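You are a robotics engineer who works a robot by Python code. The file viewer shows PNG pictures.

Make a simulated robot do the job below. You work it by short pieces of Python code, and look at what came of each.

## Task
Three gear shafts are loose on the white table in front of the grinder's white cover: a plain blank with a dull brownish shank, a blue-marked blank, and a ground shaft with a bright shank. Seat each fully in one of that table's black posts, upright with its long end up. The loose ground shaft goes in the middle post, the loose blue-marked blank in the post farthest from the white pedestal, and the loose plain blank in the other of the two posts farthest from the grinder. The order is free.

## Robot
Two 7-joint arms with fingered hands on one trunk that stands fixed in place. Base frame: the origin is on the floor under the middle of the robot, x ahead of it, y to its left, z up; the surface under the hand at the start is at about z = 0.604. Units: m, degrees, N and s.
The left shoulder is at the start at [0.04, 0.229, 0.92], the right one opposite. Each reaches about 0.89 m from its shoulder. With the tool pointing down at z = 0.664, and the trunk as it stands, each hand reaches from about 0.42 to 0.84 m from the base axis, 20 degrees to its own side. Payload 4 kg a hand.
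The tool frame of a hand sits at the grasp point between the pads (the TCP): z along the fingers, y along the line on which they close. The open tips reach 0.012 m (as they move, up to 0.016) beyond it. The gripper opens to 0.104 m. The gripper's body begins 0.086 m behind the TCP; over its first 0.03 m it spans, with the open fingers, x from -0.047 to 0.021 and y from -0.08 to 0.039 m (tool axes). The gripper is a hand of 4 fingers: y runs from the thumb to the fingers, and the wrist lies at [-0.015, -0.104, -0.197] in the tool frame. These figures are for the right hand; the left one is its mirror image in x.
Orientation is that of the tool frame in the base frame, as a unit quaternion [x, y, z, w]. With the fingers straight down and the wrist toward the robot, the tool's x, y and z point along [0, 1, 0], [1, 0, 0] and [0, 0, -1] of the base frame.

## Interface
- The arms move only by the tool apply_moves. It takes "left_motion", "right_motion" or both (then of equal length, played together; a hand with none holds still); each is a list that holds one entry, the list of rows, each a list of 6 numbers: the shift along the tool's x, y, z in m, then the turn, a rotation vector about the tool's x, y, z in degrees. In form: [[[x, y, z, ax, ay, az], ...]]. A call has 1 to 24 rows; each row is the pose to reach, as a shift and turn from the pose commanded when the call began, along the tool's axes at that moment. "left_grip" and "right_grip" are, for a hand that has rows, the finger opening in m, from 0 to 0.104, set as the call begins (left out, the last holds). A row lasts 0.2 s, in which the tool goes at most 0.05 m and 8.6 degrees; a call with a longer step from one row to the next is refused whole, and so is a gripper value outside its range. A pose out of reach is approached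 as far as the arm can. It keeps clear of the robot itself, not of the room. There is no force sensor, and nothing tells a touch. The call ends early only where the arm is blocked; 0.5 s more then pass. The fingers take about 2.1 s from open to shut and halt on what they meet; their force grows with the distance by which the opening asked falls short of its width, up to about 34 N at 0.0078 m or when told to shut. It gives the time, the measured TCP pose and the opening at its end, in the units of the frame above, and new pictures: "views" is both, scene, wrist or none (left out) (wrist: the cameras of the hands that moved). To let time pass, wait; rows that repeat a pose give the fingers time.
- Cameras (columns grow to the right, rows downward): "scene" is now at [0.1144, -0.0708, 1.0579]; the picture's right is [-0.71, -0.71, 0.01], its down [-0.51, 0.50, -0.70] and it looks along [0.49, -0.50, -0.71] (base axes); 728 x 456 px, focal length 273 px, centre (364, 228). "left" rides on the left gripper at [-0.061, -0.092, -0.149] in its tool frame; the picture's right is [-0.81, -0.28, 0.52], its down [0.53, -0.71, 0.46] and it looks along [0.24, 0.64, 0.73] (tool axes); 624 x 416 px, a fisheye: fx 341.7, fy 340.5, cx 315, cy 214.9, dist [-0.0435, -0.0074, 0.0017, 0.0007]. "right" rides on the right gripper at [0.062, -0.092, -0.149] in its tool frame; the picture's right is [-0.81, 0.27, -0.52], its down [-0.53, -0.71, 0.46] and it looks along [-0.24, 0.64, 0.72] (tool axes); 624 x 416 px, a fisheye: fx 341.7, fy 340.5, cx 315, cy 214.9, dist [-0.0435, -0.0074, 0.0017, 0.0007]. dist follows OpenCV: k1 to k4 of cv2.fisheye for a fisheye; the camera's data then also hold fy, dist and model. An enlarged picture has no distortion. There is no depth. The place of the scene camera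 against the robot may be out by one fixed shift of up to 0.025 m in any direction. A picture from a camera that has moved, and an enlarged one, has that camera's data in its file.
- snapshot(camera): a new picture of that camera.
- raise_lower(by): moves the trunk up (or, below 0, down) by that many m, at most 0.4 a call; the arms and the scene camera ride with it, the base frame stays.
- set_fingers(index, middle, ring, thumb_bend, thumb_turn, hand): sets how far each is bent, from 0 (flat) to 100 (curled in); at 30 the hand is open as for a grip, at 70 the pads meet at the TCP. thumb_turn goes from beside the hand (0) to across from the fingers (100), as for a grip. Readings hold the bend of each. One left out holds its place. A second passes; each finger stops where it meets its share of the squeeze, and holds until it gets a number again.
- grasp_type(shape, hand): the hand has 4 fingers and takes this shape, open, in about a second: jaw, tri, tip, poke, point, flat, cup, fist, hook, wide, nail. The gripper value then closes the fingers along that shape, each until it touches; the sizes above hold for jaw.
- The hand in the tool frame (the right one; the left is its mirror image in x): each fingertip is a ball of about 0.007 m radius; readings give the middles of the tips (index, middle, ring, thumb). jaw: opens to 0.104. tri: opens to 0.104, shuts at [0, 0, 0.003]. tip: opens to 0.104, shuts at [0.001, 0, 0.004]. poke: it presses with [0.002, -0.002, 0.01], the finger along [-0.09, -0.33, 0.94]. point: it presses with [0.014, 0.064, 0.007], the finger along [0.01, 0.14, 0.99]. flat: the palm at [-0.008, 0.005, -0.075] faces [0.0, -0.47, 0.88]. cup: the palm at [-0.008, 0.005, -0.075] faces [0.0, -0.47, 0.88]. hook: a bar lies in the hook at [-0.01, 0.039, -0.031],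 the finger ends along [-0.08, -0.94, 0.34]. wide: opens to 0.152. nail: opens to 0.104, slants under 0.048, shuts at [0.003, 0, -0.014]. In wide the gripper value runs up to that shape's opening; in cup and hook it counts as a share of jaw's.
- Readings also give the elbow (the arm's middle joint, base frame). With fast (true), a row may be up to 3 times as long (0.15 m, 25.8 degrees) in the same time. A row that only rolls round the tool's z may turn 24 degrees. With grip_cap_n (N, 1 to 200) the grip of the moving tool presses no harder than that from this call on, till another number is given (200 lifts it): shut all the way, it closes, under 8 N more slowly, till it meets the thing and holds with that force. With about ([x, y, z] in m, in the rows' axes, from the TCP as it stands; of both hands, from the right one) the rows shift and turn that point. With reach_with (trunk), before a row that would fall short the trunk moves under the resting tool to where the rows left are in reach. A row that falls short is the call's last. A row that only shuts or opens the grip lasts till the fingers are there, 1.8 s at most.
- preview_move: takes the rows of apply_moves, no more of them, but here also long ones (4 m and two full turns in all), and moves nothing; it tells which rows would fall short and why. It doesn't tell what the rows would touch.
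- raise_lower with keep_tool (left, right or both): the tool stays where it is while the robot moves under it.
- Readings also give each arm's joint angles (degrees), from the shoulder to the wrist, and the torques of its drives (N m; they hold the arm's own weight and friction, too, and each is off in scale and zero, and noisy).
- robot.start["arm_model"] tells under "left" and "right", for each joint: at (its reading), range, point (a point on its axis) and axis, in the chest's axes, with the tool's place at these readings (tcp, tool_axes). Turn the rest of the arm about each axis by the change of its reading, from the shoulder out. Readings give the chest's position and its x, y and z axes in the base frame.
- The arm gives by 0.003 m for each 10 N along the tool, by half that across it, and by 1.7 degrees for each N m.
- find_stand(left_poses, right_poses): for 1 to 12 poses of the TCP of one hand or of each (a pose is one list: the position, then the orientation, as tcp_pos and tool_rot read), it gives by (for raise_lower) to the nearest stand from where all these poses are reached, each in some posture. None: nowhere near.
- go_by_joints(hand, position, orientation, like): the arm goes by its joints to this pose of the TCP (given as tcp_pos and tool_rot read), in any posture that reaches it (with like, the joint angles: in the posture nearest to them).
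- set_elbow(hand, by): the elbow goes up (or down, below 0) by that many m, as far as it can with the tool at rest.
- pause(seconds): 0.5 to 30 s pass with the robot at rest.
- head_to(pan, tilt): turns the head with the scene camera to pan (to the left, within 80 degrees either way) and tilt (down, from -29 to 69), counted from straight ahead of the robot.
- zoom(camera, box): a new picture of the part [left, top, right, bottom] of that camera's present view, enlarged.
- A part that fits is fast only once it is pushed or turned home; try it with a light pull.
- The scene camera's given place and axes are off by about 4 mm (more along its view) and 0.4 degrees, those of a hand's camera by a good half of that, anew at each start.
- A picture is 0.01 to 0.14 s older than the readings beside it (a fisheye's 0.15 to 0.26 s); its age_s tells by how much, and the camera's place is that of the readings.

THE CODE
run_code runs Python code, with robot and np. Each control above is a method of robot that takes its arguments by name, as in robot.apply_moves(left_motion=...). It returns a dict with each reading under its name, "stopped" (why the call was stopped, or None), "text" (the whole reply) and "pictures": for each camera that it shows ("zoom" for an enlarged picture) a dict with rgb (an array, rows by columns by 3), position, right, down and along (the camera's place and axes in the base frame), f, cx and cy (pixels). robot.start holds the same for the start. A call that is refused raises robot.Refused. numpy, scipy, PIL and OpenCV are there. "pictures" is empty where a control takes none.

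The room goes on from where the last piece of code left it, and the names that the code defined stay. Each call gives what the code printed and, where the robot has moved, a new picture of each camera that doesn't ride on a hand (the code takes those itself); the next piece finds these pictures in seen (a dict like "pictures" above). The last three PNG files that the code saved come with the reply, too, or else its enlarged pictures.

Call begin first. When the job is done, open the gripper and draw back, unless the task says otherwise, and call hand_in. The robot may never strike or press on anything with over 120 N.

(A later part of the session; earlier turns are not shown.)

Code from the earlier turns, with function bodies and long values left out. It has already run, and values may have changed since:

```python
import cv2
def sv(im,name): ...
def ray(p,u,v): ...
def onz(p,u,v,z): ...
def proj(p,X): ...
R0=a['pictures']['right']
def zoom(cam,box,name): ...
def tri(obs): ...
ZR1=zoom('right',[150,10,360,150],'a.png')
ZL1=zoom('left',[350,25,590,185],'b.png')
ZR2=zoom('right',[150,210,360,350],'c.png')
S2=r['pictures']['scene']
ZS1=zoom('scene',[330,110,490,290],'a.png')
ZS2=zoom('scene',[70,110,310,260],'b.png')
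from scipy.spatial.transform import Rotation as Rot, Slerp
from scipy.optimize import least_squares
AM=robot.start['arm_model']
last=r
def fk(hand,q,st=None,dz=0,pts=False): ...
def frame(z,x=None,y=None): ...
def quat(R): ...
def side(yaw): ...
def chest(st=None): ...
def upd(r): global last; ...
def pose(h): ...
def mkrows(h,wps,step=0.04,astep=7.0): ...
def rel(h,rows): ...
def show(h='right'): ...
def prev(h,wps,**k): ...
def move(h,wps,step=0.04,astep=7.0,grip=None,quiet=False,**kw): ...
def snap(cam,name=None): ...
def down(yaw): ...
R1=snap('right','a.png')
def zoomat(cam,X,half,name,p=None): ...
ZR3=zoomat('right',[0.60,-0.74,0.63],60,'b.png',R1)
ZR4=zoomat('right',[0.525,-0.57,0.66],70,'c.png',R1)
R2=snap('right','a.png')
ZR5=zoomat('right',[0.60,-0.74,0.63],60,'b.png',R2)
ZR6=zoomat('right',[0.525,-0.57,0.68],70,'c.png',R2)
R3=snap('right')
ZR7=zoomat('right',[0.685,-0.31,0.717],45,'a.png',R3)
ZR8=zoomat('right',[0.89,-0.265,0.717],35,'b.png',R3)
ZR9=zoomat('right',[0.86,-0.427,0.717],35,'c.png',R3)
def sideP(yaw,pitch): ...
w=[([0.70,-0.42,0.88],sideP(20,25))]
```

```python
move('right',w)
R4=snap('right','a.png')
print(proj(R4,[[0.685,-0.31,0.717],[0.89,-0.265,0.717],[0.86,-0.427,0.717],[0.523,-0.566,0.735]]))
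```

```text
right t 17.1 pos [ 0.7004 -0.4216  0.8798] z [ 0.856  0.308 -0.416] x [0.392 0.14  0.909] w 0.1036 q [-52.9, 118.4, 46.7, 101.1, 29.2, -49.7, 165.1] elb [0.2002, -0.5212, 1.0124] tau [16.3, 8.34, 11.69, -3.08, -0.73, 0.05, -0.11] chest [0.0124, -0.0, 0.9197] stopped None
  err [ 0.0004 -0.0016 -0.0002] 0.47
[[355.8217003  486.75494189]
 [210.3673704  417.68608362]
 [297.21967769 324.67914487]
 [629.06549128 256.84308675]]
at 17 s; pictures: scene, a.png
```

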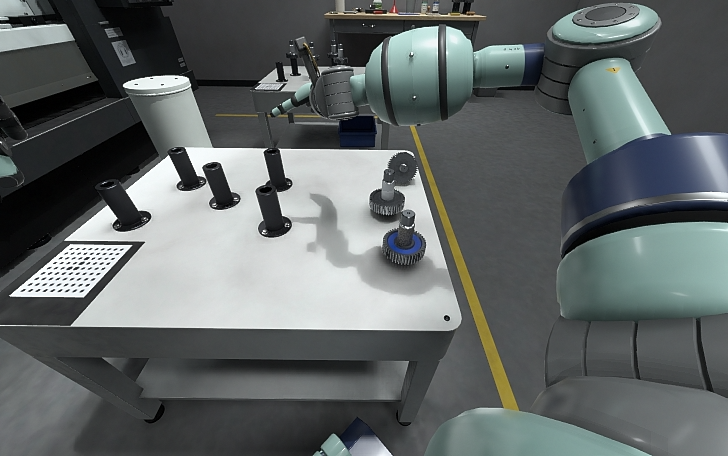

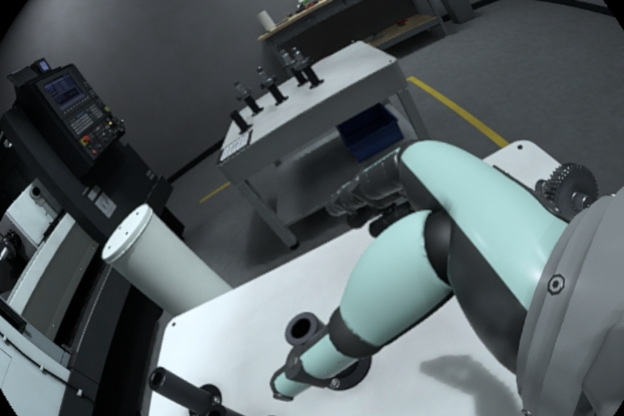

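```python
RG=np.array(AM['right']['range'])
def ik(hand,p,R,q0,dz=0,elbz=None,w=0.0):
    rg=np.array(AM[hand]['range'])
    def f(q):
        pp,RR,P=fk(hand,q,dz=dz,pts=True)
        e=[*(pp-p)*100,*Rot.from_matrix(RR.T@R).as_rotvec()*20]
        if elbz is not None: e.append((P[3][2]-elbz)*3)
        e+=list((q-q0)*1e-4+0)
        e+=list(w*((q-rg.mean(1))/(rg[:,1]-rg[:,0])*2)**4)
        return e
    q0=np.clip(np.array(q0,float),rg[:,0]+1,rg[:,1]-1)
    s=least_squares(f,q0,bounds=(rg[:,0],rg[:,1]),max_nfev=80)
    pp,RR,P=fk(hand,s.x,dz=dz,pts=True)
    return s.x,np.linalg.norm(pp-p),np.degrees(Rot.from_matrix(RR.T@R).magnitude()),P
print(fk('right',last['right_joint angles'])[0],last['right_tcp_pos'])
import time;t=time.time()
qn=np.array(last['right_joint angles'])
for nm,P,yaws in [('M',[0.885,-0.262,0.78],(15,25,35)),('C',[0.857,-0.425,0.78],(5,15)),('G',[0.523,-0.566,0.705],(-60,-35,-10))]:
  for pitch in (0,15,30):
    for yaw in yaws:
        q,e,ea,PP=ik('right',np.array(P),sideP(yaw,pitch),qn,dz=-0.08,w=0.05)
        print(nm,pitch,yaw,q.round(0),round(e,4),round(ea,1),PP[3].round(2),PP[5].round(2))
print(time.time()-t)
```

```text
[ 0.70148075 -0.42087065  0.87867534] [0.7004, -0.4216, 0.8798]
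M 0 15 [-66. 147.  53.  70.  38. -39. 172.] 0.0643 22.6 [ 0.34 -0.4   0.94] [ 0.62 -0.28  0.88]
M 0 25 [-66. 147.  51.  68.  39. -29. 172.] 0.056 20.3 [ 0.34 -0.4   0.94] [ 0.63 -0.3   0.87]
M 0 35 [-66. 147.  48.  65.  40. -18. 172.] 0.0511 18.7 [ 0.34 -0.4   0.94] [ 0.64 -0.32  0.87]
M 15 15 [-66. 147.  52.  72.  37. -41. 172.] 0.0617 11.8 [ 0.34 -0.4   0.94] [ 0.62 -0.27  0.87]
M 15 25 [-66. 147.  50.  70.  36. -32. 172.] 0.0529 8.6 [ 0.34 -0.4   0.94] [ 0.63 -0.29  0.86]
M 15 35 [-66. 147.  47.  67.  35. -22. 172.] 0.0472 6.5 [ 0.34 -0.4   0.94] [ 0.63 -0.31  0.86]
M 30 15 [-66. 147.  53.  72.  44. -43. 163.] 0.0636 9.9 [ 0.34 -0.4   0.94] [ 0.62 -0.27  0.87]
M 30 25 [-66. 147.  51.  70.  45. -34. 159.] 0.0547 6.2 [ 0.34 -0.4   0.94] [ 0.63 -0.29  0.87]
M 30 35 [-66. 147.  49.  67.  48. -25. 152.] 0.0486 3.3 [ 0.34 -0.4   0.94] [ 0.63 -0.3   0.87]
C 0 5 [-66. 147.  43.  57.  47. -38. 172.] 0.0314 21.2 [ 0.34 -0.4   0.94] [ 0.65 -0.36  0.87]
C 0 15 [-66. 145.  42.  57.  46. -26. 172.] 0.0275 19.7 [ 0.33 -0.41  0.93] [ 0.64 -0.39  0.87]
C 15 5 [-66. 147.  42.  60.  45. -41. 172.] 0.0211 8.6 [ 0.34 -0.4   0.94] [ 0.64 -0.36  0.86]
C 15 15 [-66. 147.  38.  57.  45. -29. 172.] 0.012 7.4 [ 0.34 -0.4   0.94] [ 0.64 -0.38  0.86]
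C 30 5 [-66. 147.  44.  59.  52. -43. 161.] 0.0217 3.5 [ 0.34 -0.4   0.94] [ 0.64 -0.35  0.87]
C 30 15 [-66. 147.  41.  56.  55. -33. 155.] 0.0108 1.2 [ 0.34 -0.4   0.94] [ 0.65 -0.38  0.87]
G 0 -60 [ -66.  107.   54.  113.   15. -115.  172.] 0.0706 33.2 [ 0.17 -0.55  0.87] [ 0.43 -0.39  0.79]
G 0 -35 [-66.  94.  55. 123.   5. -97. 172.] 0.048 25.0 [ 0.1  -0.57  0.84] [ 0.37 -0.41  0.78]
G 0 -10 [ -1.  26.  21. 120. -28. -52. 135.] 0.0 0.0 [ 0.07 -0.39  0.53] [ 0.35 -0.43  0.69]
G 15 -60 [ -66.  112.   59.  105.   33. -115.  172.] 0.0558 26.9 [ 0.2  -0.54  0.88] [ 0.47 -0.39  0.83]
G 15 -35 [-66.  98.  58. 119.  19. -99. 172.] 0.0321 16.6 [ 0.13 -0.57  0.85] [ 0.4  -0.41  0.8 ]
G 15 -10 [  3.  33.  20. 123. -14. -70. 120.] 0.0 0.0 [ 0.09 -0.43  0.56] [ 0.35 -0.43  0.74]
G 30 -60 [ -66.  117.   60.   95.   48. -115.  172.] 0.04 19.6 [ 0.23 -0.52  0.9 ] [ 0.51 -0.4   0.85]
G 30 -35 [ -66.  104.   60.  114.   32. -103.  172.] 0.016 8.3 [ 0.16 -0.56  0.87] [ 0.43 -0.4   0.82]
G 30 -10 [-25.  91.  16. 122.  19. -80. 166.] 0.0 0.0 [ 0.09 -0.57  0.84] [ 0.37 -0.43  0.79]
2.6212282180786133
at 17 s; pictures: none, as the robot has not moved
```

```python
qn=np.array([60,20,0,50,0,-10,100.])
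for dz in (-0.08,0):
 for nm,P,yaws in [('M',[0.885,-0.262,0.78],(25,)),('M+',[0.885,-0.262,0.83],(25,)),('C',[0.857,-0.425,0.78],(15,)),('G',[0.523,-0.566,0.705],(-60,-35,-10)),('B',[0.38,-0.466,0.705],(-60,-35,-10))]:
  for pitch in (0,15,30):
    for yaw in yaws:
        q,e,ea,PP=ik('right',np.array(P),sideP(yaw,pitch),qn,dz=dz,w=0.05)
        print(dz,nm,pitch,yaw,q.round(0),round(e,4),round(ea,1),PP[3].round(2),PP[5].round(2))
```

```text
-0.08 M 0 25 [ 58.   4.  -3.  55. -26. -25. 118.] 0.0 0.0 [ 0.36 -0.25  0.68] [ 0.66 -0.25  0.77]
-0.08 M 15 25 [ 63.   9. -15.  55. -11. -42. 108.] 0.0 0.0 [ 0.37 -0.28  0.71] [ 0.66 -0.25  0.82]
-0.08 M 30 25 [ 73.  12. -26.  48.   0. -55. 102.] 0.0 0.0 [ 0.38 -0.29  0.76] [ 0.68 -0.24  0.87]
-0.08 M+ 0 25 [ 62.   5.  -5.  57. -21. -30. 115.] 0.0 0.0 [ 0.37 -0.26  0.7 ] [ 0.66 -0.25  0.82]
-0.08 M+ 15 25 [ 68.  10. -16.  55.  -8. -47. 107.] 0.0 0.0 [ 0.38 -0.28  0.73] [ 0.66 -0.25  0.87]
-0.08 M+ 30 25 [ 78.  12. -28.  46.   4. -58. 101.] 0.0 0.0 [ 0.39 -0.29  0.79] [ 0.68 -0.24  0.92]
-0.08 C 0 15 [ 56.   9.  12.  57. -19. -23. 103.] 0.0 0.0 [ 0.35 -0.29  0.67] [ 0.64 -0.38  0.77]
-0.08 C 15 15 [ 60.  15.   1.  58. -11. -42.  98.] 0.0 0.0 [ 0.35 -0.32  0.7 ] [ 0.64 -0.37  0.82]
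-0.08 C 30 15 [ 68.  18.  -8.  51.  -6. -55.  93.] 0.0 0.0 [ 0.37 -0.33  0.74] [ 0.66 -0.37  0.87]
-0.08 G 0 -60 [ 29.   4.  15.  93. -89. -81. 148.] 0.0 0.0 [ 0.24 -0.26  0.55] [ 0.51 -0.34  0.69]
-0.08 G 0 -35 [ 17.   5.  20. 112. -64. -60. 134.] 0.0 0.0 [ 0.17 -0.27  0.52] [ 0.42 -0.37  0.69]
-0.08 G 0 -10 [  9.   9.  32. 120. -21. -43. 109.] 0.0 0.0 [ 0.12 -0.3   0.51] [ 0.35 -0.43  0.69]
-0.08 G 15 -60 [ 35.   1.  19.  96. -83. -85. 130.] 0.0 0.0 [ 0.27 -0.24  0.57] [ 0.52 -0.35  0.74]
-0.08 G 15 -35 [ 22.   6.  20. 115. -54. -74. 114.] 0.0 0.0 [ 0.2  -0.28  0.53] [ 0.42 -0.37  0.74]
-0.08 G 15 -10 [ 13.  14.  30. 123. -15. -65.  97.] 0.0 0.0 [ 0.15 -0.33  0.52] [ 0.35 -0.43  0.74]
-0.08 G 30 -60 [ 43.  -3.  25.  95. -82. -89. 115.] 0.0 0.0 [ 0.31 -0.23  0.6 ] [ 0.52 -0.36  0.79]
-0.08 G 30 -35 [ 32.   3.  24. 113. -53. -83.  95.] 0.0 0.0 [ 0.26 -0.26  0.56] [ 0.44 -0.38  0.79]
-0.08 G 30 -10 [ 24.  11.  32. 122. -18. -81.  78.] 0.0 0.0 [ 0.21 -0.31  0.54] [ 0.37 -0.43  0.79]
-0.08 B 0 -60 [  7.  -2.   4. 126. -94. -91. 138.] 0.0 0.0 [ 0.12 -0.22  0.5 ] [ 0.37 -0.24  0.69]
-0.08 B 0 -35 [ -8.   3.   8. 142. -69. -75. 135.] 0.0 0.0 [ 0.03 -0.25  0.49] [ 0.28 -0.27  0.69]
-0.08 B 0 -10 [-13. -11.  33. 144. -23. -34. 108.] 0.0167 4.1 [-0.01 -0.18  0.5 ] [ 0.22 -0.34  0.66]
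-0.08 B 15 -60 [ 14.  -6.   7. 130. -89. -95. 119.] 0.0 0.0 [ 0.16 -0.2   0.51] [ 0.37 -0.25  0.74]
-0.08 B 15 -35 [  1.  11.   4. 144. -61. -97. 118.] 0.0066 1.7 [ 0.08 -0.3   0.5 ] [ 0.29 -0.27  0.74]
-0.08 B 15 -10 [ -0. -17.  39. 144. -15. -46.  80.] 0.0421 7.4 [ 0.07 -0.14  0.5 ] [ 0.24 -0.34  0.69]
-0.08 B 30 -60 [  23.  -10.   12.  130.  -88. -100.  101.] 0.0 0.0 [ 0.21 -0.18  0.54] [ 0.38 -0.26  0.79]
-0.08 B 30 -35 [  14.    0.   11.  144.  -61. -101.   90.] 0.0067 1.8 [ 0.16 -0.24  0.51] [ 0.31 -0.28  0.79]
-0.08 B 30 -10 [  -3.   55.   12.  144.    2. -113.  133.] 0.0494 7.1 [ 0.07 -0.51  0.64] [ 0.29 -0.34  0.8 ]
0 M 0 25 [ 54.  -3.  12.  47. -38. -11. 116.] 0.0 0.0 [ 0.35 -0.22  0.74] [ 0.66 -0.25  0.77]
0 M 15 25 [ 57.   7. -11.  52. -18. -33. 112.] 0.0 0.0 [ 0.35 -0.27  0.75] [ 0.66 -0.25  0.82]
0 M 30 25 [ 65.  11. -23.  47.  -6. -48. 105.] 0.0 0.0 [ 0.37 -0.28  0.8 ] [ 0.68 -0.24  0.87]
0 M+ 0 25 [ 56.   2.   1.  53. -30. -20. 118.] 0.0 0.0 [ 0.35 -0.24  0.75] [ 0.66 -0.25  0.82]
0 M+ 15 25 [ 61.   9. -13.  55. -13. -39. 109.] 0.0 0.0 [ 0.36 -0.27  0.77] [ 0.66 -0.25  0.87]
0 M+ 30 25 [ 69.  12. -25.  49.  -2. -53. 103.] 0.0 0.0 [ 0.38 -0.29  0.82] [ 0.68 -0.24  0.92]
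0 C 0 15 [ 53.   6.  21.  50. -23. -11.  99.] 0.0 0.0 [ 0.34 -0.27  0.73] [ 0.64 -0.38  0.77]
0 C 15 15 [ 54.  13.   5.  54. -16. -32. 101.] 0.0 0.0 [ 0.34 -0.31  0.74] [ 0.64 -0.37  0.82]
0 C 30 15 [ 61.  17.  -6.  50. -10. -48.  95.] 0.0 0.0 [ 0.36 -0.33  0.78] [ 0.66 -0.37  0.87]
0 G 0 -60 [ 24.   4.  14.  85. -89. -82. 161.] 0.0 0.0 [ 0.22 -0.26  0.62] [ 0.51 -0.34  0.69]
0 G 0 -35 [ 11.   2.  21. 104. -72. -54. 149.] 0.0 0.0 [ 0.14 -0.25  0.59] [ 0.42 -0.37  0.69]
0 G 0 -10 [  5.   3.  34. 111. -28. -29. 115.] 0.0 0.0 [ 0.1  -0.26  0.58] [ 0.35 -0.43  0.69]
0 G 15 -60 [ 29.   1.  19.  90. -83. -84. 142.] 0.0 0.0 [ 0.24 -0.24  0.63] [ 0.52 -0.35  0.74]
0 G 15 -35 [ 14.   5.  20. 109. -57. -67. 127.] 0.0 0.0 [ 0.16 -0.27  0.59] [ 0.42 -0.37  0.74]
0 G 15 -10 [  4.  11.  29. 116. -20. -52. 105.] 0.0 0.0 [ 0.1  -0.31  0.59] [ 0.35 -0.43  0.74]
0 G 30 -60 [ 35.  -2.  25.  91. -79. -88. 125.] 0.0 0.0 [ 0.27 -0.23  0.65] [ 0.52 -0.36  0.79]
0 G 30 -35 [ 22.   5.  22. 109. -51. -79. 107.] 0.0 0.0 [ 0.2  -0.27  0.61] [ 0.44 -0.38  0.79]
0 G 30 -10 [ 11.  14.  28. 118. -16. -71.  92.] 0.0 0.0 [ 0.14 -0.33  0.6 ] [ 0.37 -0.43  0.79]
0 B 0 -60 [ -0.  -2.   4. 118. -93. -91. 153.] 0.0 0.0 [ 0.08 -0.22  0.57] [ 0.37 -0.24  0.69]
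0 B 0 -35 [-16.   2.   7. 132. -76. -70. 153.] 0.0 0.0 [-0.02 -0.24  0.58] [ 0.28 -0.27  0.69]
0 B 0 -10 [-26.  -5.  25. 138. -44. -33. 137.] 0.0 0.0 [-0.08 -0.21  0.6 ] [ 0.2  -0.33  0.69]
0 B 15 -60 [  5.  -6.   7. 124. -86. -94. 135.] 0.0 0.0 [ 0.11 -0.2   0.58] [ 0.37 -0.25  0.74]
0 B 15 -35 [-11.   1.   8. 139. -63. -80. 129.] 0.0 0.0 [ 0.01 -0.24  0.58] [ 0.28 -0.27  0.74]
0 B 15 -10 [-24.   3.  23. 144. -30. -54. 119.] 0.0053 1.0 [-0.07 -0.26  0.6 ] [ 0.21 -0.33  0.73]
0 B 30 -60 [ 12.  -9.  12. 126. -82. -99. 116.] 0.0 0.0 [ 0.15 -0.18  0.59] [ 0.38 -0.26  0.79]
0 B 30 -35 [ -1.  -2.  12. 141. -56. -91. 106.] 0.0 0.0 [ 0.07 -0.22  0.57] [ 0.29 -0.28  0.79]
0 B 30 -10 [-30.  55.   8. 144. -17. -94. 152.] 0.0241 2.3 [-0.02 -0.51  0.74] [ 0.24 -0.34  0.77]
at 17 s; pictures: none, as the robot has not moved
```

```python
pl,Rl=pose('left')
w=[([0.56,0.12,0.96],Rl)]
prev('left',w); move('left',w)
tp=np.array([0.70,-0.36,0.90]);tR=sideP(15,20)
q,e,ea,PP=ik('right',tp,tR,[60,30,-30,80,0,-40,120],elbz=0.80,w=0.05); print(q.round(0),e,ea,PP[3],PP[5])
q0=np.array(last['right_joint angles'])
for s in np.linspace(0,1,6):
    p_,R_,P=fk('right',q0+(q-q0)*s,pts=True); print(p_.round(2),P[3].round(2),P[5].round(2))
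qT=q
```

```text
preview: every row is in reach
left fingertips at the last pose, as now bent (base frame): [[0.616, 0.114, 0.958], [0.617, 0.131, 0.957], [0.618, 0.148, 0.961], [0.499, 0.119, 0.959]]
left t 18.9 pos [0.5553 0.1208 0.9632] z [ 0.001  0.001 -1.   ] x [-0.003  1.     0.001] w 0.1037 q [104.8, 32.5, -66.5, 98.7, 72.1, -103.0, 60.2] elb [0.3303, 0.3897, 1.0078] tau [20.99, -1.4, 3.91, -0.88, -0.7, 0.05, 0.0] chest [0.0121, -0.0002, 0.9177] stopped None
  err [-0.0047  0.0008  0.0032] 0.16
[ 56.  48. -36. 106.  10. -79. 131.] 2.301016119189424e-07 0.0001172231250372199 [ 0.26660166 -0.47405771  0.79979187] [ 0.4890401  -0.30850309  0.95346859]
[ 0.7  -0.42  0.88] [ 0.21 -0.52  1.01] [ 0.49 -0.39  0.95]
[ 0.63 -0.58  0.92] [ 0.13 -0.56  0.99] [ 0.43 -0.48  0.97]
[ 0.57 -0.66  0.89] [ 0.08 -0.57  0.92] [ 0.4  -0.53  0.94]
[ 0.58 -0.63  0.83] [ 0.1  -0.56  0.84] [ 0.41 -0.51  0.9 ]
[ 0.64 -0.53  0.83] [ 0.17 -0.53  0.79] [ 0.45 -0.43  0.9 ]
[ 0.7  -0.36  0.9 ] [ 0.27 -0.47  0.8 ] [ 0.49 -0.31  0.95]
at 19 s; pictures: scene
```

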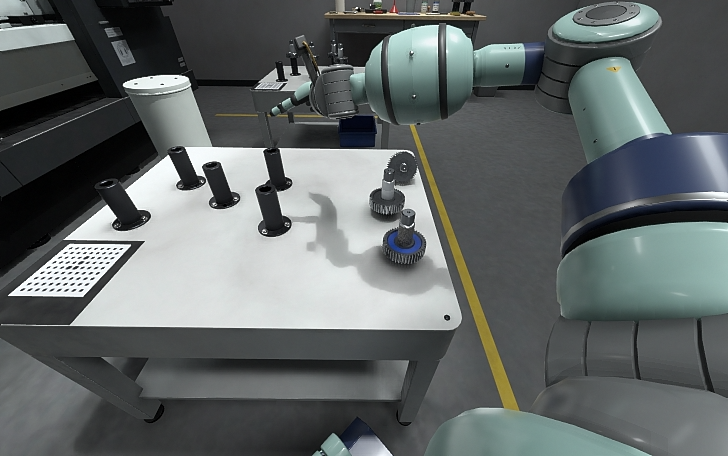

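```python
upd(robot.raise_lower(by=0.08)); show()
try:
    upd(robot.go_by_joints(hand='right',position=[0.70,-0.36,0.98],orientation=quat(tR),like=qT.tolist())); show()
except robot.Refused as e: print(e)
```

```text
right t 20.4 pos [ 0.7011 -0.4216  0.9586] z [ 0.854  0.307 -0.421] x [0.396 0.143 0.907] w 0.1036 q [-52.7, 118.2, 46.3, 101.3, 29.1, -49.6, 165.2] elb [0.196, -0.5226, 1.0964] tau [17.23, 8.2, 11.99, -3.28, -0.67, -0.04, -0.12] chest [0.0145, 0.0004, 1.0008] stopped None
right t 26.5 pos [ 0.6994 -0.3596  0.98  ] z [ 0.909  0.243 -0.339] x [0.327 0.086 0.941] w 0.1036 q [83.2, 59.9, -75.2, 106.7, 18.1, -73.6, 153.2] elb [0.236, -0.5096, 0.9882] tau [18.37, 1.99, 12.42, 0.07, -0.85, 0.27, -0.17] chest [0.0131, 0.0005, 1.0032] stopped None
at 27 s; pictures: scene
```

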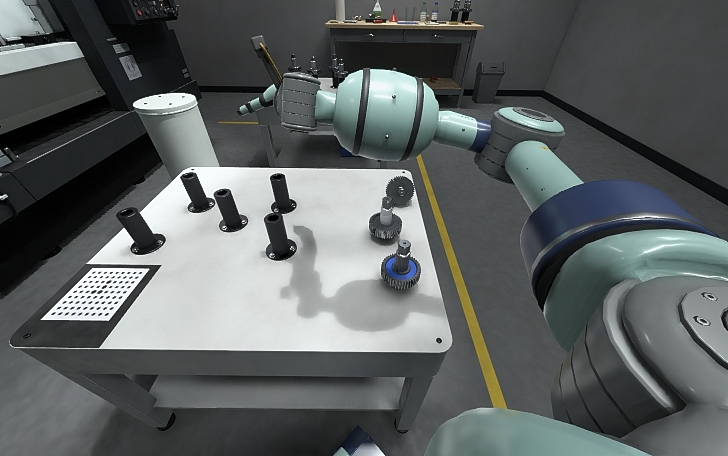

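```python
R5=snap('right'); p_,R_=pose('right')
CT=R_.T@(R5['position']-p_); CR=R_.T@np.stack([R5['right'],R5['down'],R5['along']],1)
def fakecam(p,R):
    d=dict(R5); A=R@CR; d.update(position=np.array(p)+R@CT,right=A[:,0],down=A[:,1],along=A[:,2]); return d
PD=np.array([0.685,-0.31,0.717]);PM=np.array([0.89,-0.265,0.717]);PC=np.array([0.86,-0.427,0.717])
for p,R in [([0.82,-0.33,0.84],sideP(15,20)),([0.80,-0.36,0.84],sideP(10,25)),([0.78,-0.3,0.84],sideP(15,25)),([0.80,-0.48,0.84],sideP(0,25))]:
    print(proj(fakecam(p,R),[PD,PM,PC]).round(0).tolist())
w=[([0.78,-0.3,0.84],sideP(15,25))]
prev('right',w)
```

```text
[[561.0, 418.0], [306.0, 407.0], [407.0, 262.0]]
[[514.0, 447.0], [264.0, 430.0], [360.0, 290.0]]
[[508.0, 376.0], [280.0, 362.0], [375.0, 238.0]]
[[493.0, 575.0], [231.0, 552.0], [312.0, 415.0]]
preview: every row is in reach
right fingertips at the last pose, as now bent (base frame): [[0.8, -0.355, 0.844], [0.794, -0.358, 0.828], [0.784, -0.361, 0.815], [0.766, -0.243, 0.839]]
at 27 s; pictures: scene
```

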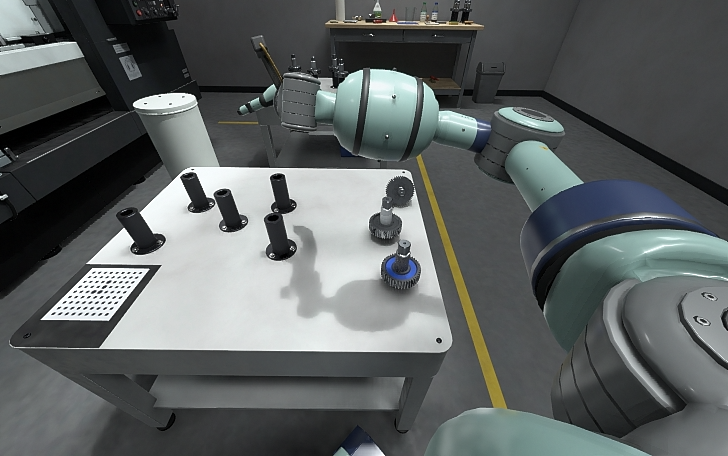

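```python
for p,R in [([0.76,-0.26,0.83],sideP(15,30)),([0.75,-0.28,0.82],sideP(15,30)),([0.74,-0.28,0.83],sideP(15,35))]:
    print(proj(fakecam(p,R),[PD,PM,PC]).round(0).tolist())
w=[([0.75,-0.28,0.83],sideP(15,33))]
move('right',w)
R6=snap('right','a.png')
ZR10=zoomat('right',PM,35,'b.png',R6)
ZR11=zoomat('right',PC,35,'c.png',R6)
```

```text
[[485.0, 323.0], [268.0, 314.0], [361.0, 204.0]]
[[464.0, 339.0], [246.0, 322.0], [343.0, 209.0]]
[[442.0, 345.0], [231.0, 317.0], [330.0, 212.0]]
right t 28.0 pos [ 0.7501 -0.281   0.8286] z [ 0.808  0.217 -0.548] x [0.53  0.142 0.836] w 0.1036 q [77.3, 42.2, -82.5, 90.7, 16.5, -75.9, 153.0] elb [0.3102, -0.4363, 0.9402] tau [21.68, 2.79, 11.81, 1.26, -0.83, 0.12, -0.11] chest [0.0141, -0.0005, 0.9987] stopped None
  err [ 0.0001 -0.001  -0.0014] 0.25
at 28 s; pictures: scene, a.png, b.png, c.png
```

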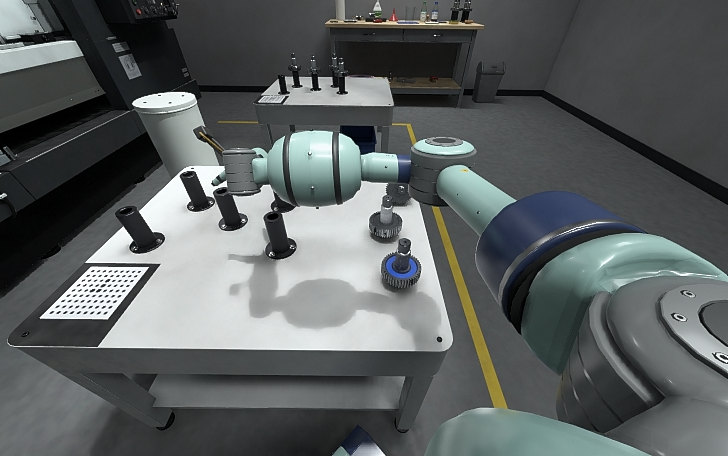

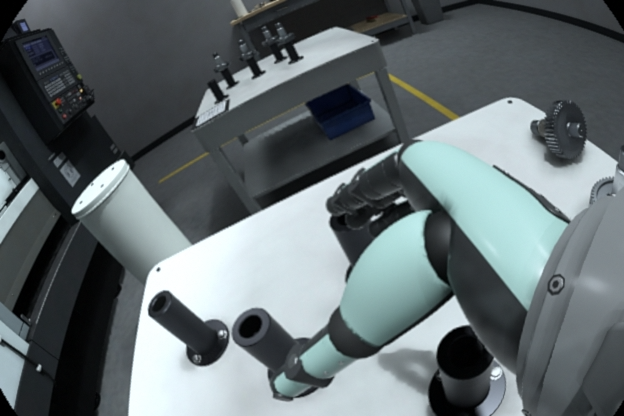

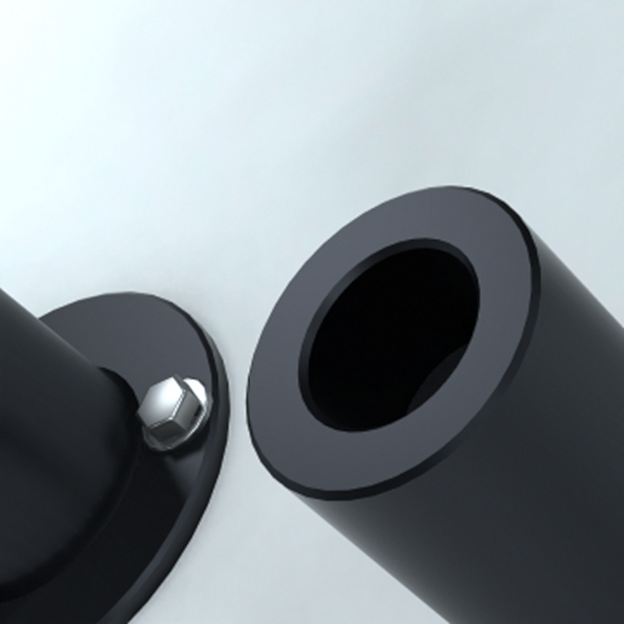

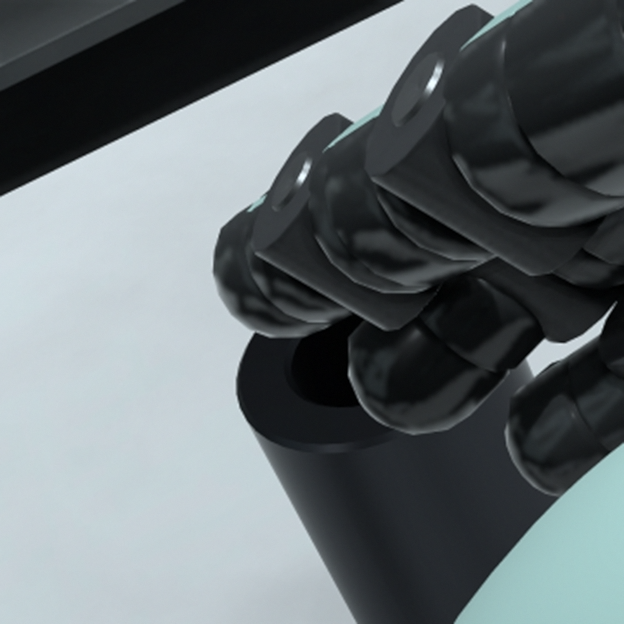

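```python
ZR12=zoom('right',[427,315,507,395],'a.png')
ZR13=zoom('right',[500,85,600,185],'b.png')
ZR14=zoom('right',[125,255,205,335],'c.png')
```

```text
at 28 s; pictures: a.png, b.png, c.png
```

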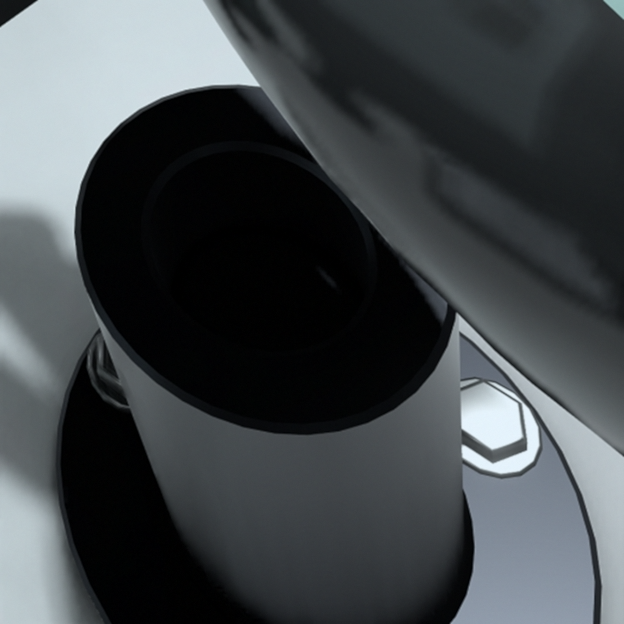

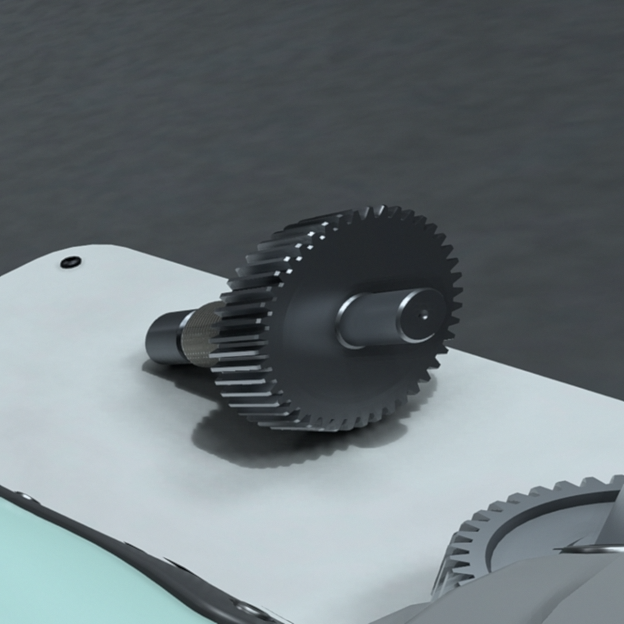

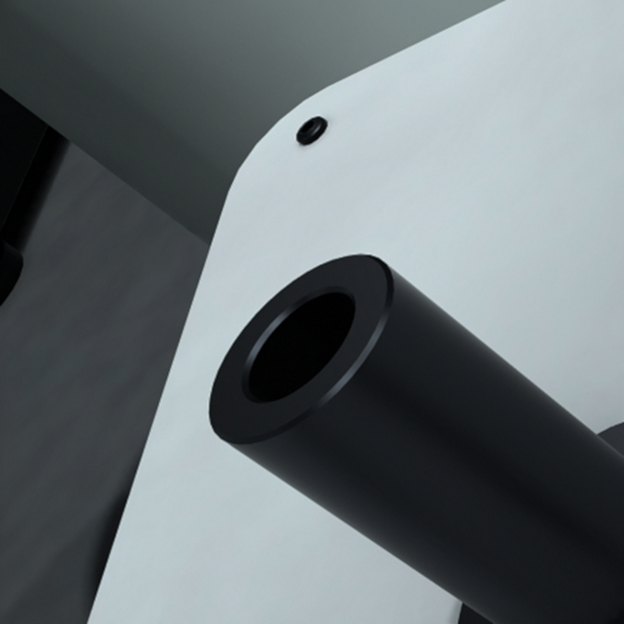

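```python
OBS=[ # name, cam, picture, u, v
('D','right',ZR1,273,369),('D','left',ZL1,343,412),('D','scene',ZS2,593,242),('D','right',ZR7,373,284),('D','right',ZR12,259,250),
('M','right',ZR1,341,221),('M','left',ZL1,153,342),('M','scene',ZS2,430,169),('M','right',ZR8,338,329),('M','right',ZR10,389,335),
('C','right',ZR1,495,365),('C','left',ZL1,321,248),('C','scene',ZS2,612,125),('C','right',ZR9,321,292),('C','right',R4,301.5,327.5),
('B','right',ZR1,383,138),('B','left',ZL1,61,308),('B','scene',ZS2,323,122),('B','right',ZR14,299,344),
('hFL','right',ZR1,475,205),('hFL','left',ZL1,50,279),('hFL','right',ZR14,312,131),('hFL','right',R4,174,324),
('hFR','right',R1,251,147.5),('hFR','right',R2,273.5,123),('hFR','right',ZR13,71,262),('hFR','right',R4,520.5,147),
('G','right',ZR2,546,165),('G','right',ZR4,335,86),('G','right',ZR6,435,253),('G','scene',ZS1,311,154),
('Bl','right',ZR2,250,302),('Bl','scene',ZS1,360,260),
('Ps','right',ZR3,271,357),('Ps','right',ZR5,389,401),('Ps','scene',ZS1,350,150),('Ps','right',ZR13,424,315),
('hNR','right',R0,107.5,384),('hNR','scene',S2,446.5,318),
]
CAL={c:np.zeros(6) for c in ('right','left','scene')}; SH=np.zeros(3)
def fix(p,cam,cal=None,sh=None):
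    cal=CAL[cam] if cal is None else cal; sh=SH if sh is None else sh
    A=np.stack([p['right'],p['down'],p['along']],1); B=A@Rot.from_rotvec(cal[3:]).as_matrix()
    d={k:v for k,v in p.items()}
    d.update(position=np.array(p['position'])+A@cal[:3]+(sh if cam=='scene' else 0),right=B[:,0],down=B[:,1],along=B[:,2]); return d
def BA(OBS,verbose=True):
    global SH
    names=sorted({o[0] for o in OBS})
    X0=np.array([tri([(o[2],o[3],o[4]) for o in OBS if o[0]==n])[0] for n in names])
    def f(x,det=False):
        cal=dict(right=x[:6],left=x[6:12],scene=x[12:18]); sh=x[18:21]; X=x[21:].reshape(-1,3); e=[];D=[]
        for n,c,p,u,v in OBS:
            pp=fix(p,c,cal[c],sh); d=ray(pp,u,v); w=X[names.index(n)]-pp['position']; rr=w-d*(w@d)
            s=np.hypot(0.0004,np.linalg.norm(w)*np.hypot(0.001,0.7/p['f']))
            e+=list(rr/s); D.append((n,c,(rr*1000).round(1)))
        for c,(st,sr) in dict(right=(0.0025,0.004),left=(0.0025,0.004),scene=(0.004,0.007)).items():
            e+=list(cal[c][:3]/st)+list(cal[c][3:]/sr)
        e+=list(sh/0.015)
        for n in names:
            if n in ('hFL','hFR','hNR'): e.append((X[names.index(n)][2]-0.6045)/0.002)
        zs=[X[names.index(n)][2] for n in 'DMCB']; e+=list((np.array(zs)-np.mean(zs))/0.0005)
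        e.append((X[names.index('G')][2]-X[names.index('Bl')][2])/0.0003)
        return D if det else np.array(e)
    s=least_squares(f,np.r_[np.zeros(21),X0.ravel()],x_scale=0.001)
    x=s.x; CAL.update(right=x[:6],left=x[6:12],scene=x[12:18]); SH=x[18:21]
    PT={n:x[21:].reshape(-1,3)[i] for i,n in enumerate(names)}
    if verbose:
        for c in CAL: print(c,(CAL[c][:3]*1000).round(1),np.degrees(CAL[c][3:]).round(2))
        print('shift',SH.round(4),'cost',s.cost)
        for n in PT: print(n,PT[n].round(4))
        for d in f(x,True): print(d)
    return PT
PT=BA(OBS)
```

```text
right [-4.7 -0.2  0.2] [-0.2  -0.44 -0.28]
left [-1.2  1.6  2.5] [ 0.05 -0.07  0.03]
scene [-0.1 -0.7  0.9] [-0.08 -0.47 -0.65]
shift [ 0.0123 -0.0102 -0.001 ] cost 50.16530543358834
B [ 1.0523 -0.224   0.7143]
Bl [ 0.383  -0.4623  0.7308]
C [ 0.8601 -0.4206  0.7143]
D [ 0.6827 -0.3052  0.7142]
G [ 0.5248 -0.5623  0.7308]
M [ 0.8852 -0.2587  0.7149]
Ps [ 0.5781 -0.6987  0.6645]
hFL [ 1.3303 -0.2916  0.6024]
hFR [ 0.7258 -0.8969  0.6033]
hNR [ 0.2218 -0.3993  0.6036]
('D', 'right', array([-0.2,  0.1, -0.3]))
('D', 'left', array([-0.4,  0.1, -0.3]))
('D', 'scene', array([-0.3, -0.5, -0.2]))
('D', 'right', array([-0.2,  1.1,  0.1]))
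('D', 'right', array([ 0.5, -0.9,  0.4]))
('M', 'right', array([0.3, 0.5, 0.7]))
('M', 'left', array([-0.7,  0.5, -1.1]))
('M', 'scene', array([ 0. ,  0.8, -0.4]))
('M', 'right', array([ 0.1, -1.4, -0.4]))
('M', 'right', array([ 0. ,  0.8, -0.1]))
('C', 'right', array([0.8, 0.6, 1.4]))
('C', 'left', array([1.7, 1.2, 0.8]))
('C', 'scene', array([0.9, 1.7, 0.2]))
('C', 'right', array([-0.7, -1.4, -0.3]))
('C', 'right', array([-0.4,  1.7, -0.8]))
('B', 'right', array([0.4, 0.1, 1. ]))
('B', 'left', array([-0. , -0.5,  0.1]))
('B', 'scene', array([-0.1, -1.2,  0.3]))
('B', 'right', array([-0.1,  0.3, -0.2]))
('hFL', 'right', array([ 0.6, -0.4,  1.3]))
('hFL', 'left', array([-0.1, -2.3,  0.8]))
('hFL', 'right', array([ 0.6, -0.1,  1.2]))
('hFL', 'right', array([-3.7,  3.8, -6.5]))
('hFR', 'right', array([-0.5,  1.4, -1.4]))
('hFR', 'right', array([ 0.1, -0. ,  0.1]))
('hFR', 'right', array([ 0.6, -0. ,  0.1]))
('hFR', 'right', array([-0.6, -1.9,  2.3]))
('G', 'right', array([-0. ,  1.4, -0.6]))
('G', 'right', array([ 1.2, -0.8,  0.1]))
('G', 'right', array([-0.4, -0.4,  0.3]))
('G', 'scene', array([-0.4, -0.1, -0.4]))
('Bl', 'right', array([ 0. ,  0.1, -0. ]))
('Bl', 'scene', array([-0. , -0.3,  0.3]))
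('Ps', 'right', array([ 0. ,  0.1, -0. ]))
('Ps', 'right', array([-0. , -0.2,  0.2]))
('Ps', 'scene', array([-0. ,  0. , -0.1]))
('Ps', 'right', array([ 0.1,  0.1, -0.2]))
('hNR', 'right', array([-0.3,  0.3,  0. ]))
('hNR', 'scene', array([ 0.6, -0.6,  0.5]))
at 28 s; pictures: none, as the robot has not moved
```

```python
def circ(c,ax,r,n=72):
    ax=np.array(ax,float);ax/=np.linalg.norm(ax)
    a=np.cross(ax,[1,0,0] if abs(ax[0])<0.8 else [0,1,0]);a/=np.linalg.norm(a);b=np.cross(ax,a)
    t=np.linspace(0,2*np.pi,n,endpoint=False)
    return np.array(c)+r*(np.outer(np.cos(t),a)+np.outer(np.sin(t),b))
def overlay(p,cam,sets,name,gamma=1.0):
    im=(255*(p['rgb']/255.)**gamma).astype(np.uint8).copy(); pp=fix(p,cam)
    for X,col in sets:
        for u,v in proj(pp,X):
            if abs(u)<5000 and abs(v)<5000: cv2.circle(im,(int(round(u)),int(round(v))),1,col,-1)
    sv(im,name)
def rad(p,cam,pts,z):
    pp=fix(p,cam); X=np.array([onz(pp,u,v,z) for u,v in pts])[:,:2]
    s=least_squares(lambda x:np.linalg.norm(X-x[:2],axis=1)-x[2],[*X.mean(0),0.01]); return s.x.round(4),s.fun.round(4)
print('bore chamfer',rad(ZR10,'right',[(299,375),(430,238),(480,300),(352,432),(350,272),(440,385)],0.7145))
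print('bore',rad(ZR7,'right',[(288,293),(381,219),(462,275),(365,357)],0.7135))
print('outer',rad(ZR7,'right',[(383,164),(214,295),(522,280),(360,413)],0.7135))
# lying shaft
Ps=PT['Ps']
base=tri([(fix(ZR3,'right'),306,296),(fix(ZR5,'right'),359,333),(fix(ZR13,'right'),358,321)]); print(base)
u=base[0]-Ps; print(np.linalg.norm(u),u/np.linalg.norm(u))
PROF=[(0,0.0095),(0.001,0.0105),(0.025,0.0105),(0.025,0.043),(0.05,0.043),(0.055,0.014),(0.104,0.014),(0.108,0.012),(0.127,0.012)]
def shaft(p0,u,prof=None):
    u=np.array(u,float);u/=np.linalg.norm(u)
    cols=[(255,0,0),(0,255,0),(255,255,0),(255,0,255),(0,255,255)]
    return [(circ(np.array(p0)+u*s,u,r,48 if r<0.03 else 96),cols[i%5]) for i,(s,r) in enumerate(prof or PROF)]
overlay(ZR13,'right',shaft(Ps,u),'a.png'); overlay(ZR5,'right',shaft(Ps,u),'b.png')
overlay(ZS1,'scene',shaft([*PT['G'][:2],0.6035],[0,0,1])+shaft([*PT['Bl'][:2],0.6035],[0,0,1]),'c.png')
```

```text
bore chamfer (array([ 0.8861, -0.2599,  0.0144]), array([ 0.    ,  0.0001,  0.0001,  0.0002, -0.0002, -0.0003]))
bore (array([ 0.683 , -0.3071,  0.0131]), array([ 0.0001, -0.0001,  0.0001, -0.0001]))
outer (array([ 0.6834, -0.3066,  0.0234]), array([ 0., -0., -0.,  0.]))
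(array([ 0.5952, -0.7147,  0.6544]), array([0.0001, 0.0009, 0.0009]))
0.025486646777246606 [ 0.67152131 -0.62594451 -0.39655087]
at 28 s; pictures: a.png, b.png, c.png
```

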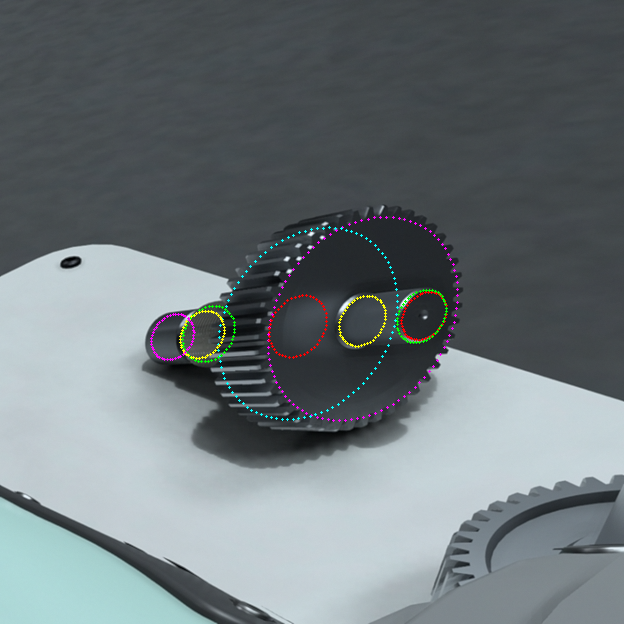

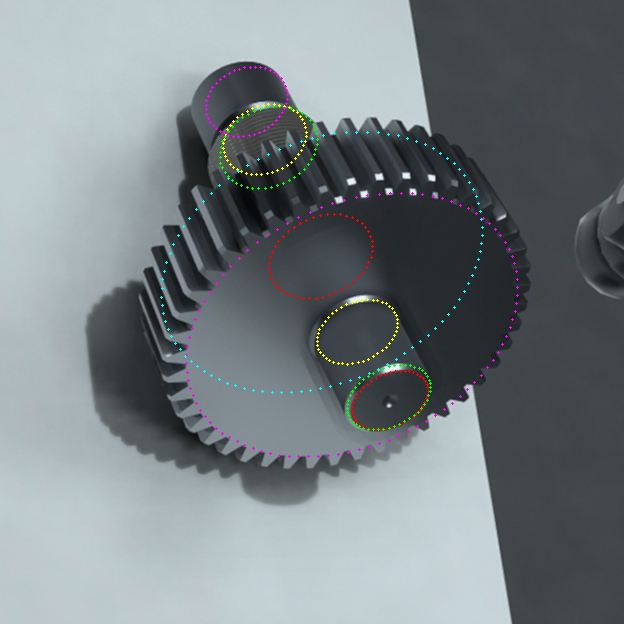

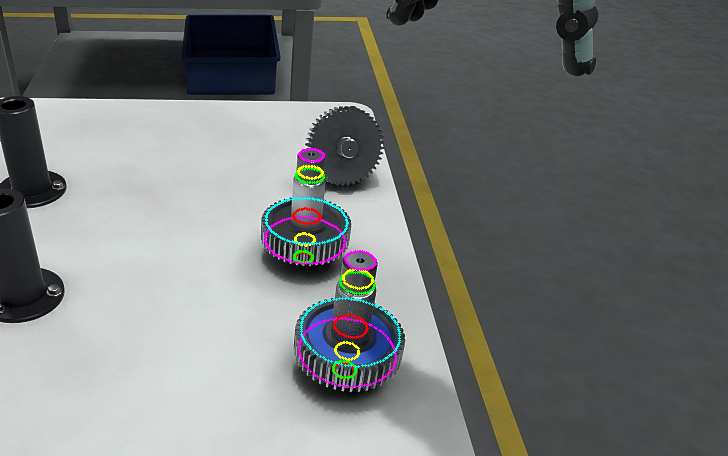

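```python
TZ=0.6035
TC=np.array([[0.178,-0.398],[0.725,-0.94],[1.37,-0.29],[0.82,0.25]])
def dtable(X):
    X=np.atleast_2d(X); d=np.full(len(X),-9.)
    for i in range(4):
        a,b=TC[i],TC[(i+1)%4]; n=np.array([(b-a)[1],-(b-a)[0]]);n/=np.linalg.norm(n)
        d=np.maximum(d,(X[:,:2]-a)@n)
    dz=X[:,2]-TZ
    return np.where(d<0,dz,np.hypot(d,np.maximum(dz,0)))
def dcyl(X,c,r,z1):
    X=np.atleast_2d(X); d=np.linalg.norm(X[:,:2]-np.array(c)[:2],axis=1)-r; dz=X[:,2]-z1
    return np.where((d<0)&(dz<0),np.maximum(d,dz),np.hypot(np.maximum(d,0),np.maximum(dz,0)))
OBST={'blue':[(PT['Bl'],0.015,0.731),(PT['Bl'],0.045,0.655)],'lying':[([0.605,-0.724],0.047,0.692)],
      'D':[(PT['D'],0.024,0.715)],'M':[(PT['M'],0.024,0.715)],'C':[(PT['C'],0.024,0.715)],'B':[(PT['B'],0.024,0.715)]}
def spheres(p,R,P):
    S=[]
    for s in np.linspace(0,1,5): S.append((P[1]+(P[3]-P[1])*s,0.075 if s in(0,1) else 0.06,'upper'))
    for s,r_ in [(0.15,0.055),(0.3,0.04),(0.45,0.05),(0.55,0.066),(0.65,0.068),(0.75,0.06),(0.88,0.04),(1,0.055)]: S.append((P[3]+(P[5]-P[3])*s,r_,'fore'))
    for c,r_ in [([-0.015,-0.07,-0.15],0.05),([-0.013,-0.04,-0.11],0.04),([-0.013,0,-0.09],0.036),([0.062,-0.092,-0.149],0.035)]: S.append((p+R@np.array(c),r_,'hand'))
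    return S
def clear(p,R,P,skip=()):
    S=spheres(p,R,P); X=np.array([s[0] for s in S]); r_=np.array([s[1] for s in S]); out={}
    d=dtable(X)-r_; out['table']=(round(float(d.min()),3),S[d.argmin()][2])
    for n,L in OBST.items():
        if n in skip: continue
        d=np.min([dcyl(X,*c) for c in L],0)-r_
        if d.min()<0.08: out[n]=(round(float(d.min()),3),S[d.argmin()][2])
    return out
def clearnow(h='right'):
    p,R,P=fk(h,last[h+'_joint angles'],pts=True); print('clear',clear(*pose(h),P))
clearnow()
qn=np.array(last['right_joint angles'])
Gp=np.array([*PT['G'][:2],0.70])
for dz in (0,-0.05):
 for pitch in (15,25):
  for yaw in (-55,-40,-25,-10):
    for ez in (0.75,0.85):
        R=sideP(yaw,pitch)
        q,e,ea,PP=ik('right',Gp,R,[30,20,0,100,-40,-70,140],dz=dz,elbz=ez,w=0.02)
        print(dz,pitch,yaw,q.round(0),round(e,3),round(ea,1),PP[3].round(2),clear(Gp,R,PP))
```

```text
clear {'table': (0.228, 'hand')}
0 15 -55 [  39.  -22.   57.   85. -115.  -47.  157.] 0.0 0.0 [ 0.27 -0.12  0.75] {'table': (0.07, 'fore'), 'blue': (0.038, 'hand')}
0 15 -55 [  41.  -23.   59.   85. -118.  -45.  158.] 0.0 0.0 [ 0.28 -0.12  0.76] {'table': (0.071, 'hand'), 'blue': (0.038, 'hand')}
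0 15 -40 [  14.   43.  -23.   96.  -34. -100.  171.] 0.0 0.0 [ 0.14 -0.45  0.75] {'table': (0.07, 'fore'), 'blue': (0.002, 'fore')}
0 15 -40 [  14.   43.  -25.   96.  -33. -100.  172.] 0.0 0.0 [ 0.14 -0.46  0.75] {'table': (0.071, 'hand'), 'blue': (0.001, 'fore')}
0 15 -25 [  1.  45. -13. 104. -34. -82. 168.] 0.0 0.0 [ 0.09 -0.47  0.75] {'table': (0.07, 'fore'), 'blue': (-0.02, 'hand')}
0 15 -25 [  3.  50. -19. 104. -31. -85. 172.] 0.0 0.0 [ 0.09 -0.49  0.77] {'table': (0.071, 'hand'), 'blue': (-0.02, 'hand')}
0 15 -10 [-10.  44.   0. 107. -32. -61. 162.] 0.0 0.0 [ 0.04 -0.47  0.75] {'table': (0.07, 'fore'), 'blue': (-0.056, 'hand')}
0 15 -10 [ -9.  54.  -9. 107. -30. -66. 172.] 0.0 0.0 [ 0.05 -0.5   0.79] {'table': (0.071, 'hand'), 'blue': (-0.056, 'hand')}
0 25 -55 [  39.  -20.   52.   88. -100.  -54.  139.] 0.0 0.0 [ 0.27 -0.13  0.75] {'table': (0.087, 'hand'), 'blue': (0.045, 'hand')}
0 25 -55 [  44.  -23.   60.   88. -107.  -49.  140.] 0.0 0.0 [ 0.29 -0.12  0.77] {'table': (0.087, 'hand'), 'blue': (0.045, 'hand')}
0 25 -40 [ 35. -23.  55.  99. -80. -39. 116.] 0.0 0.0 [ 0.25 -0.12  0.74] {'table': (0.086, 'fore'), 'blue': (0.027, 'hand')}
0 25 -40 [ 35. -23.  55.  99. -81. -39. 116.] 0.0 0.0 [ 0.25 -0.12  0.74] {'table': (0.086, 'fore'), 'blue': (0.027, 'hand')}
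0 25 -25 [  3.  44.  -9. 106. -25. -86. 155.] 0.0 0.0 [ 0.09 -0.47  0.75] {'table': (0.087, 'hand'), 'blue': (-0.012, 'hand')}
0 25 -25 [ 13.  60. -31. 106. -13. -92. 172.] 0.0 0.0 [ 0.12 -0.52  0.82] {'table': (0.087, 'hand'), 'blue': (-0.012, 'hand')}
0 25 -10 [ -8.  44.   3. 110. -20. -66. 146.] 0.0 0.0 [ 0.05 -0.47  0.75] {'table': (0.087, 'hand'), 'blue': (-0.031, 'hand')}
0 25 -10 [ -2.  66. -20. 110. -13. -73. 171.] 0.0 0.0 [ 0.08 -0.54  0.85] {'table': (0.087, 'hand'), 'blue': (-0.031, 'hand')}
-0.05 15 -55 [  41.  -23.   54.   91. -110.  -48.  147.] 0.0 0.0 [ 0.28 -0.12  0.71] {'table': (0.055, 'fore'), 'blue': (0.038, 'hand')}
-0.05 15 -55 [  41.  -23.   54.   91. -110.  -48.  147.] 0.0 0.0 [ 0.28 -0.12  0.71] {'table': (0.055, 'fore'), 'blue': (0.038, 'hand')}
-0.05 15 -40 [  20.   51.  -31.  103.  -25. -107.  172.] 0.0 0.0 [ 0.15 -0.49  0.74] {'table': (0.067, 'fore'), 'blue': (-0.011, 'fore')}
-0.05 15 -40 [  20.   51.  -31.  103.  -25. -107.  172.] 0.0 0.0 [ 0.15 -0.49  0.74] {'table': (0.067, 'fore'), 'blue': (-0.011, 'fore')}
-0.05 15 -25 [  6.  56. -19. 110. -24. -90. 170.] 0.0 0.0 [ 0.1  -0.51  0.75] {'table': (0.07, 'fore'), 'blue': (-0.02, 'hand')}
-0.05 15 -25 [  7.  58. -22. 110. -23. -91. 172.] 0.0 0.0 [ 0.1  -0.51  0.76] {'table': (0.071, 'hand'), 'blue': (-0.02, 'hand')}
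-0.05 15 -10 [-10.  56.  -2. 113. -24. -69. 165.] 0.0 0.0 [ 0.05 -0.51  0.75] {'table': (0.07, 'fore'), 'blue': (-0.056, 'hand')}
-0.05 15 -10 [ -9.  62.  -8. 113. -22. -72. 172.] 0.0 0.0 [ 0.06 -0.53  0.78] {'table': (0.071, 'hand'), 'blue': (-0.056, 'hand')}
-0.05 25 -55 [  45.  -23.   55.   93. -102.  -52.  131.] 0.0 0.0 [ 0.29 -0.12  0.73] {'table': (0.08, 'fore'), 'blue': (0.045, 'hand')}
-0.05 25 -55 [  45.  -23.   55.   93. -102.  -52.  131.] 0.0 0.0 [ 0.29 -0.12  0.73] {'table': (0.08, 'fore'), 'blue': (0.045, 'hand')}
-0.05 25 -40 [  22.   52.  -28.  104.  -16. -109.  164.] 0.0 0.0 [ 0.16 -0.49  0.75] {'table': (0.087, 'hand'), 'blue': (-0.01, 'fore')}
-0.05 25 -40 [  29.   58.  -40.  104.   -8. -111.  172.] 0.0 0.0 [ 0.17 -0.51  0.78] {'table': (0.087, 'hand'), 'blue': (-0.008, 'fore')}
-0.05 25 -25 [  8.  55. -15. 112. -15. -93. 158.] 0.0 0.0 [ 0.11 -0.51  0.75] {'table': (0.087, 'hand'), 'blue': (-0.012, 'hand')}
-0.05 25 -25 [ 19.  67. -35. 112.  -6. -96. 172.] 0.0 0.0 [ 0.12 -0.54  0.81] {'table': (0.087, 'hand'), 'blue': (-0.012, 'hand')}
-0.05 25 -10 [ -8.  55.   1. 115. -12. -74. 151.] 0.0 0.0 [ 0.06 -0.51  0.75] {'table': (0.087, 'hand'), 'blue': (-0.031, 'hand')}
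-0.05 25 -10 [  0.  74. -20. 115.  -6. -77. 172.] 0.0 0.0 [ 0.08 -0.56  0.84] {'table': (0.087, 'hand'), 'blue': (-0.031, 'hand')}
at 28 s; pictures: none, as the robot has not moved
```

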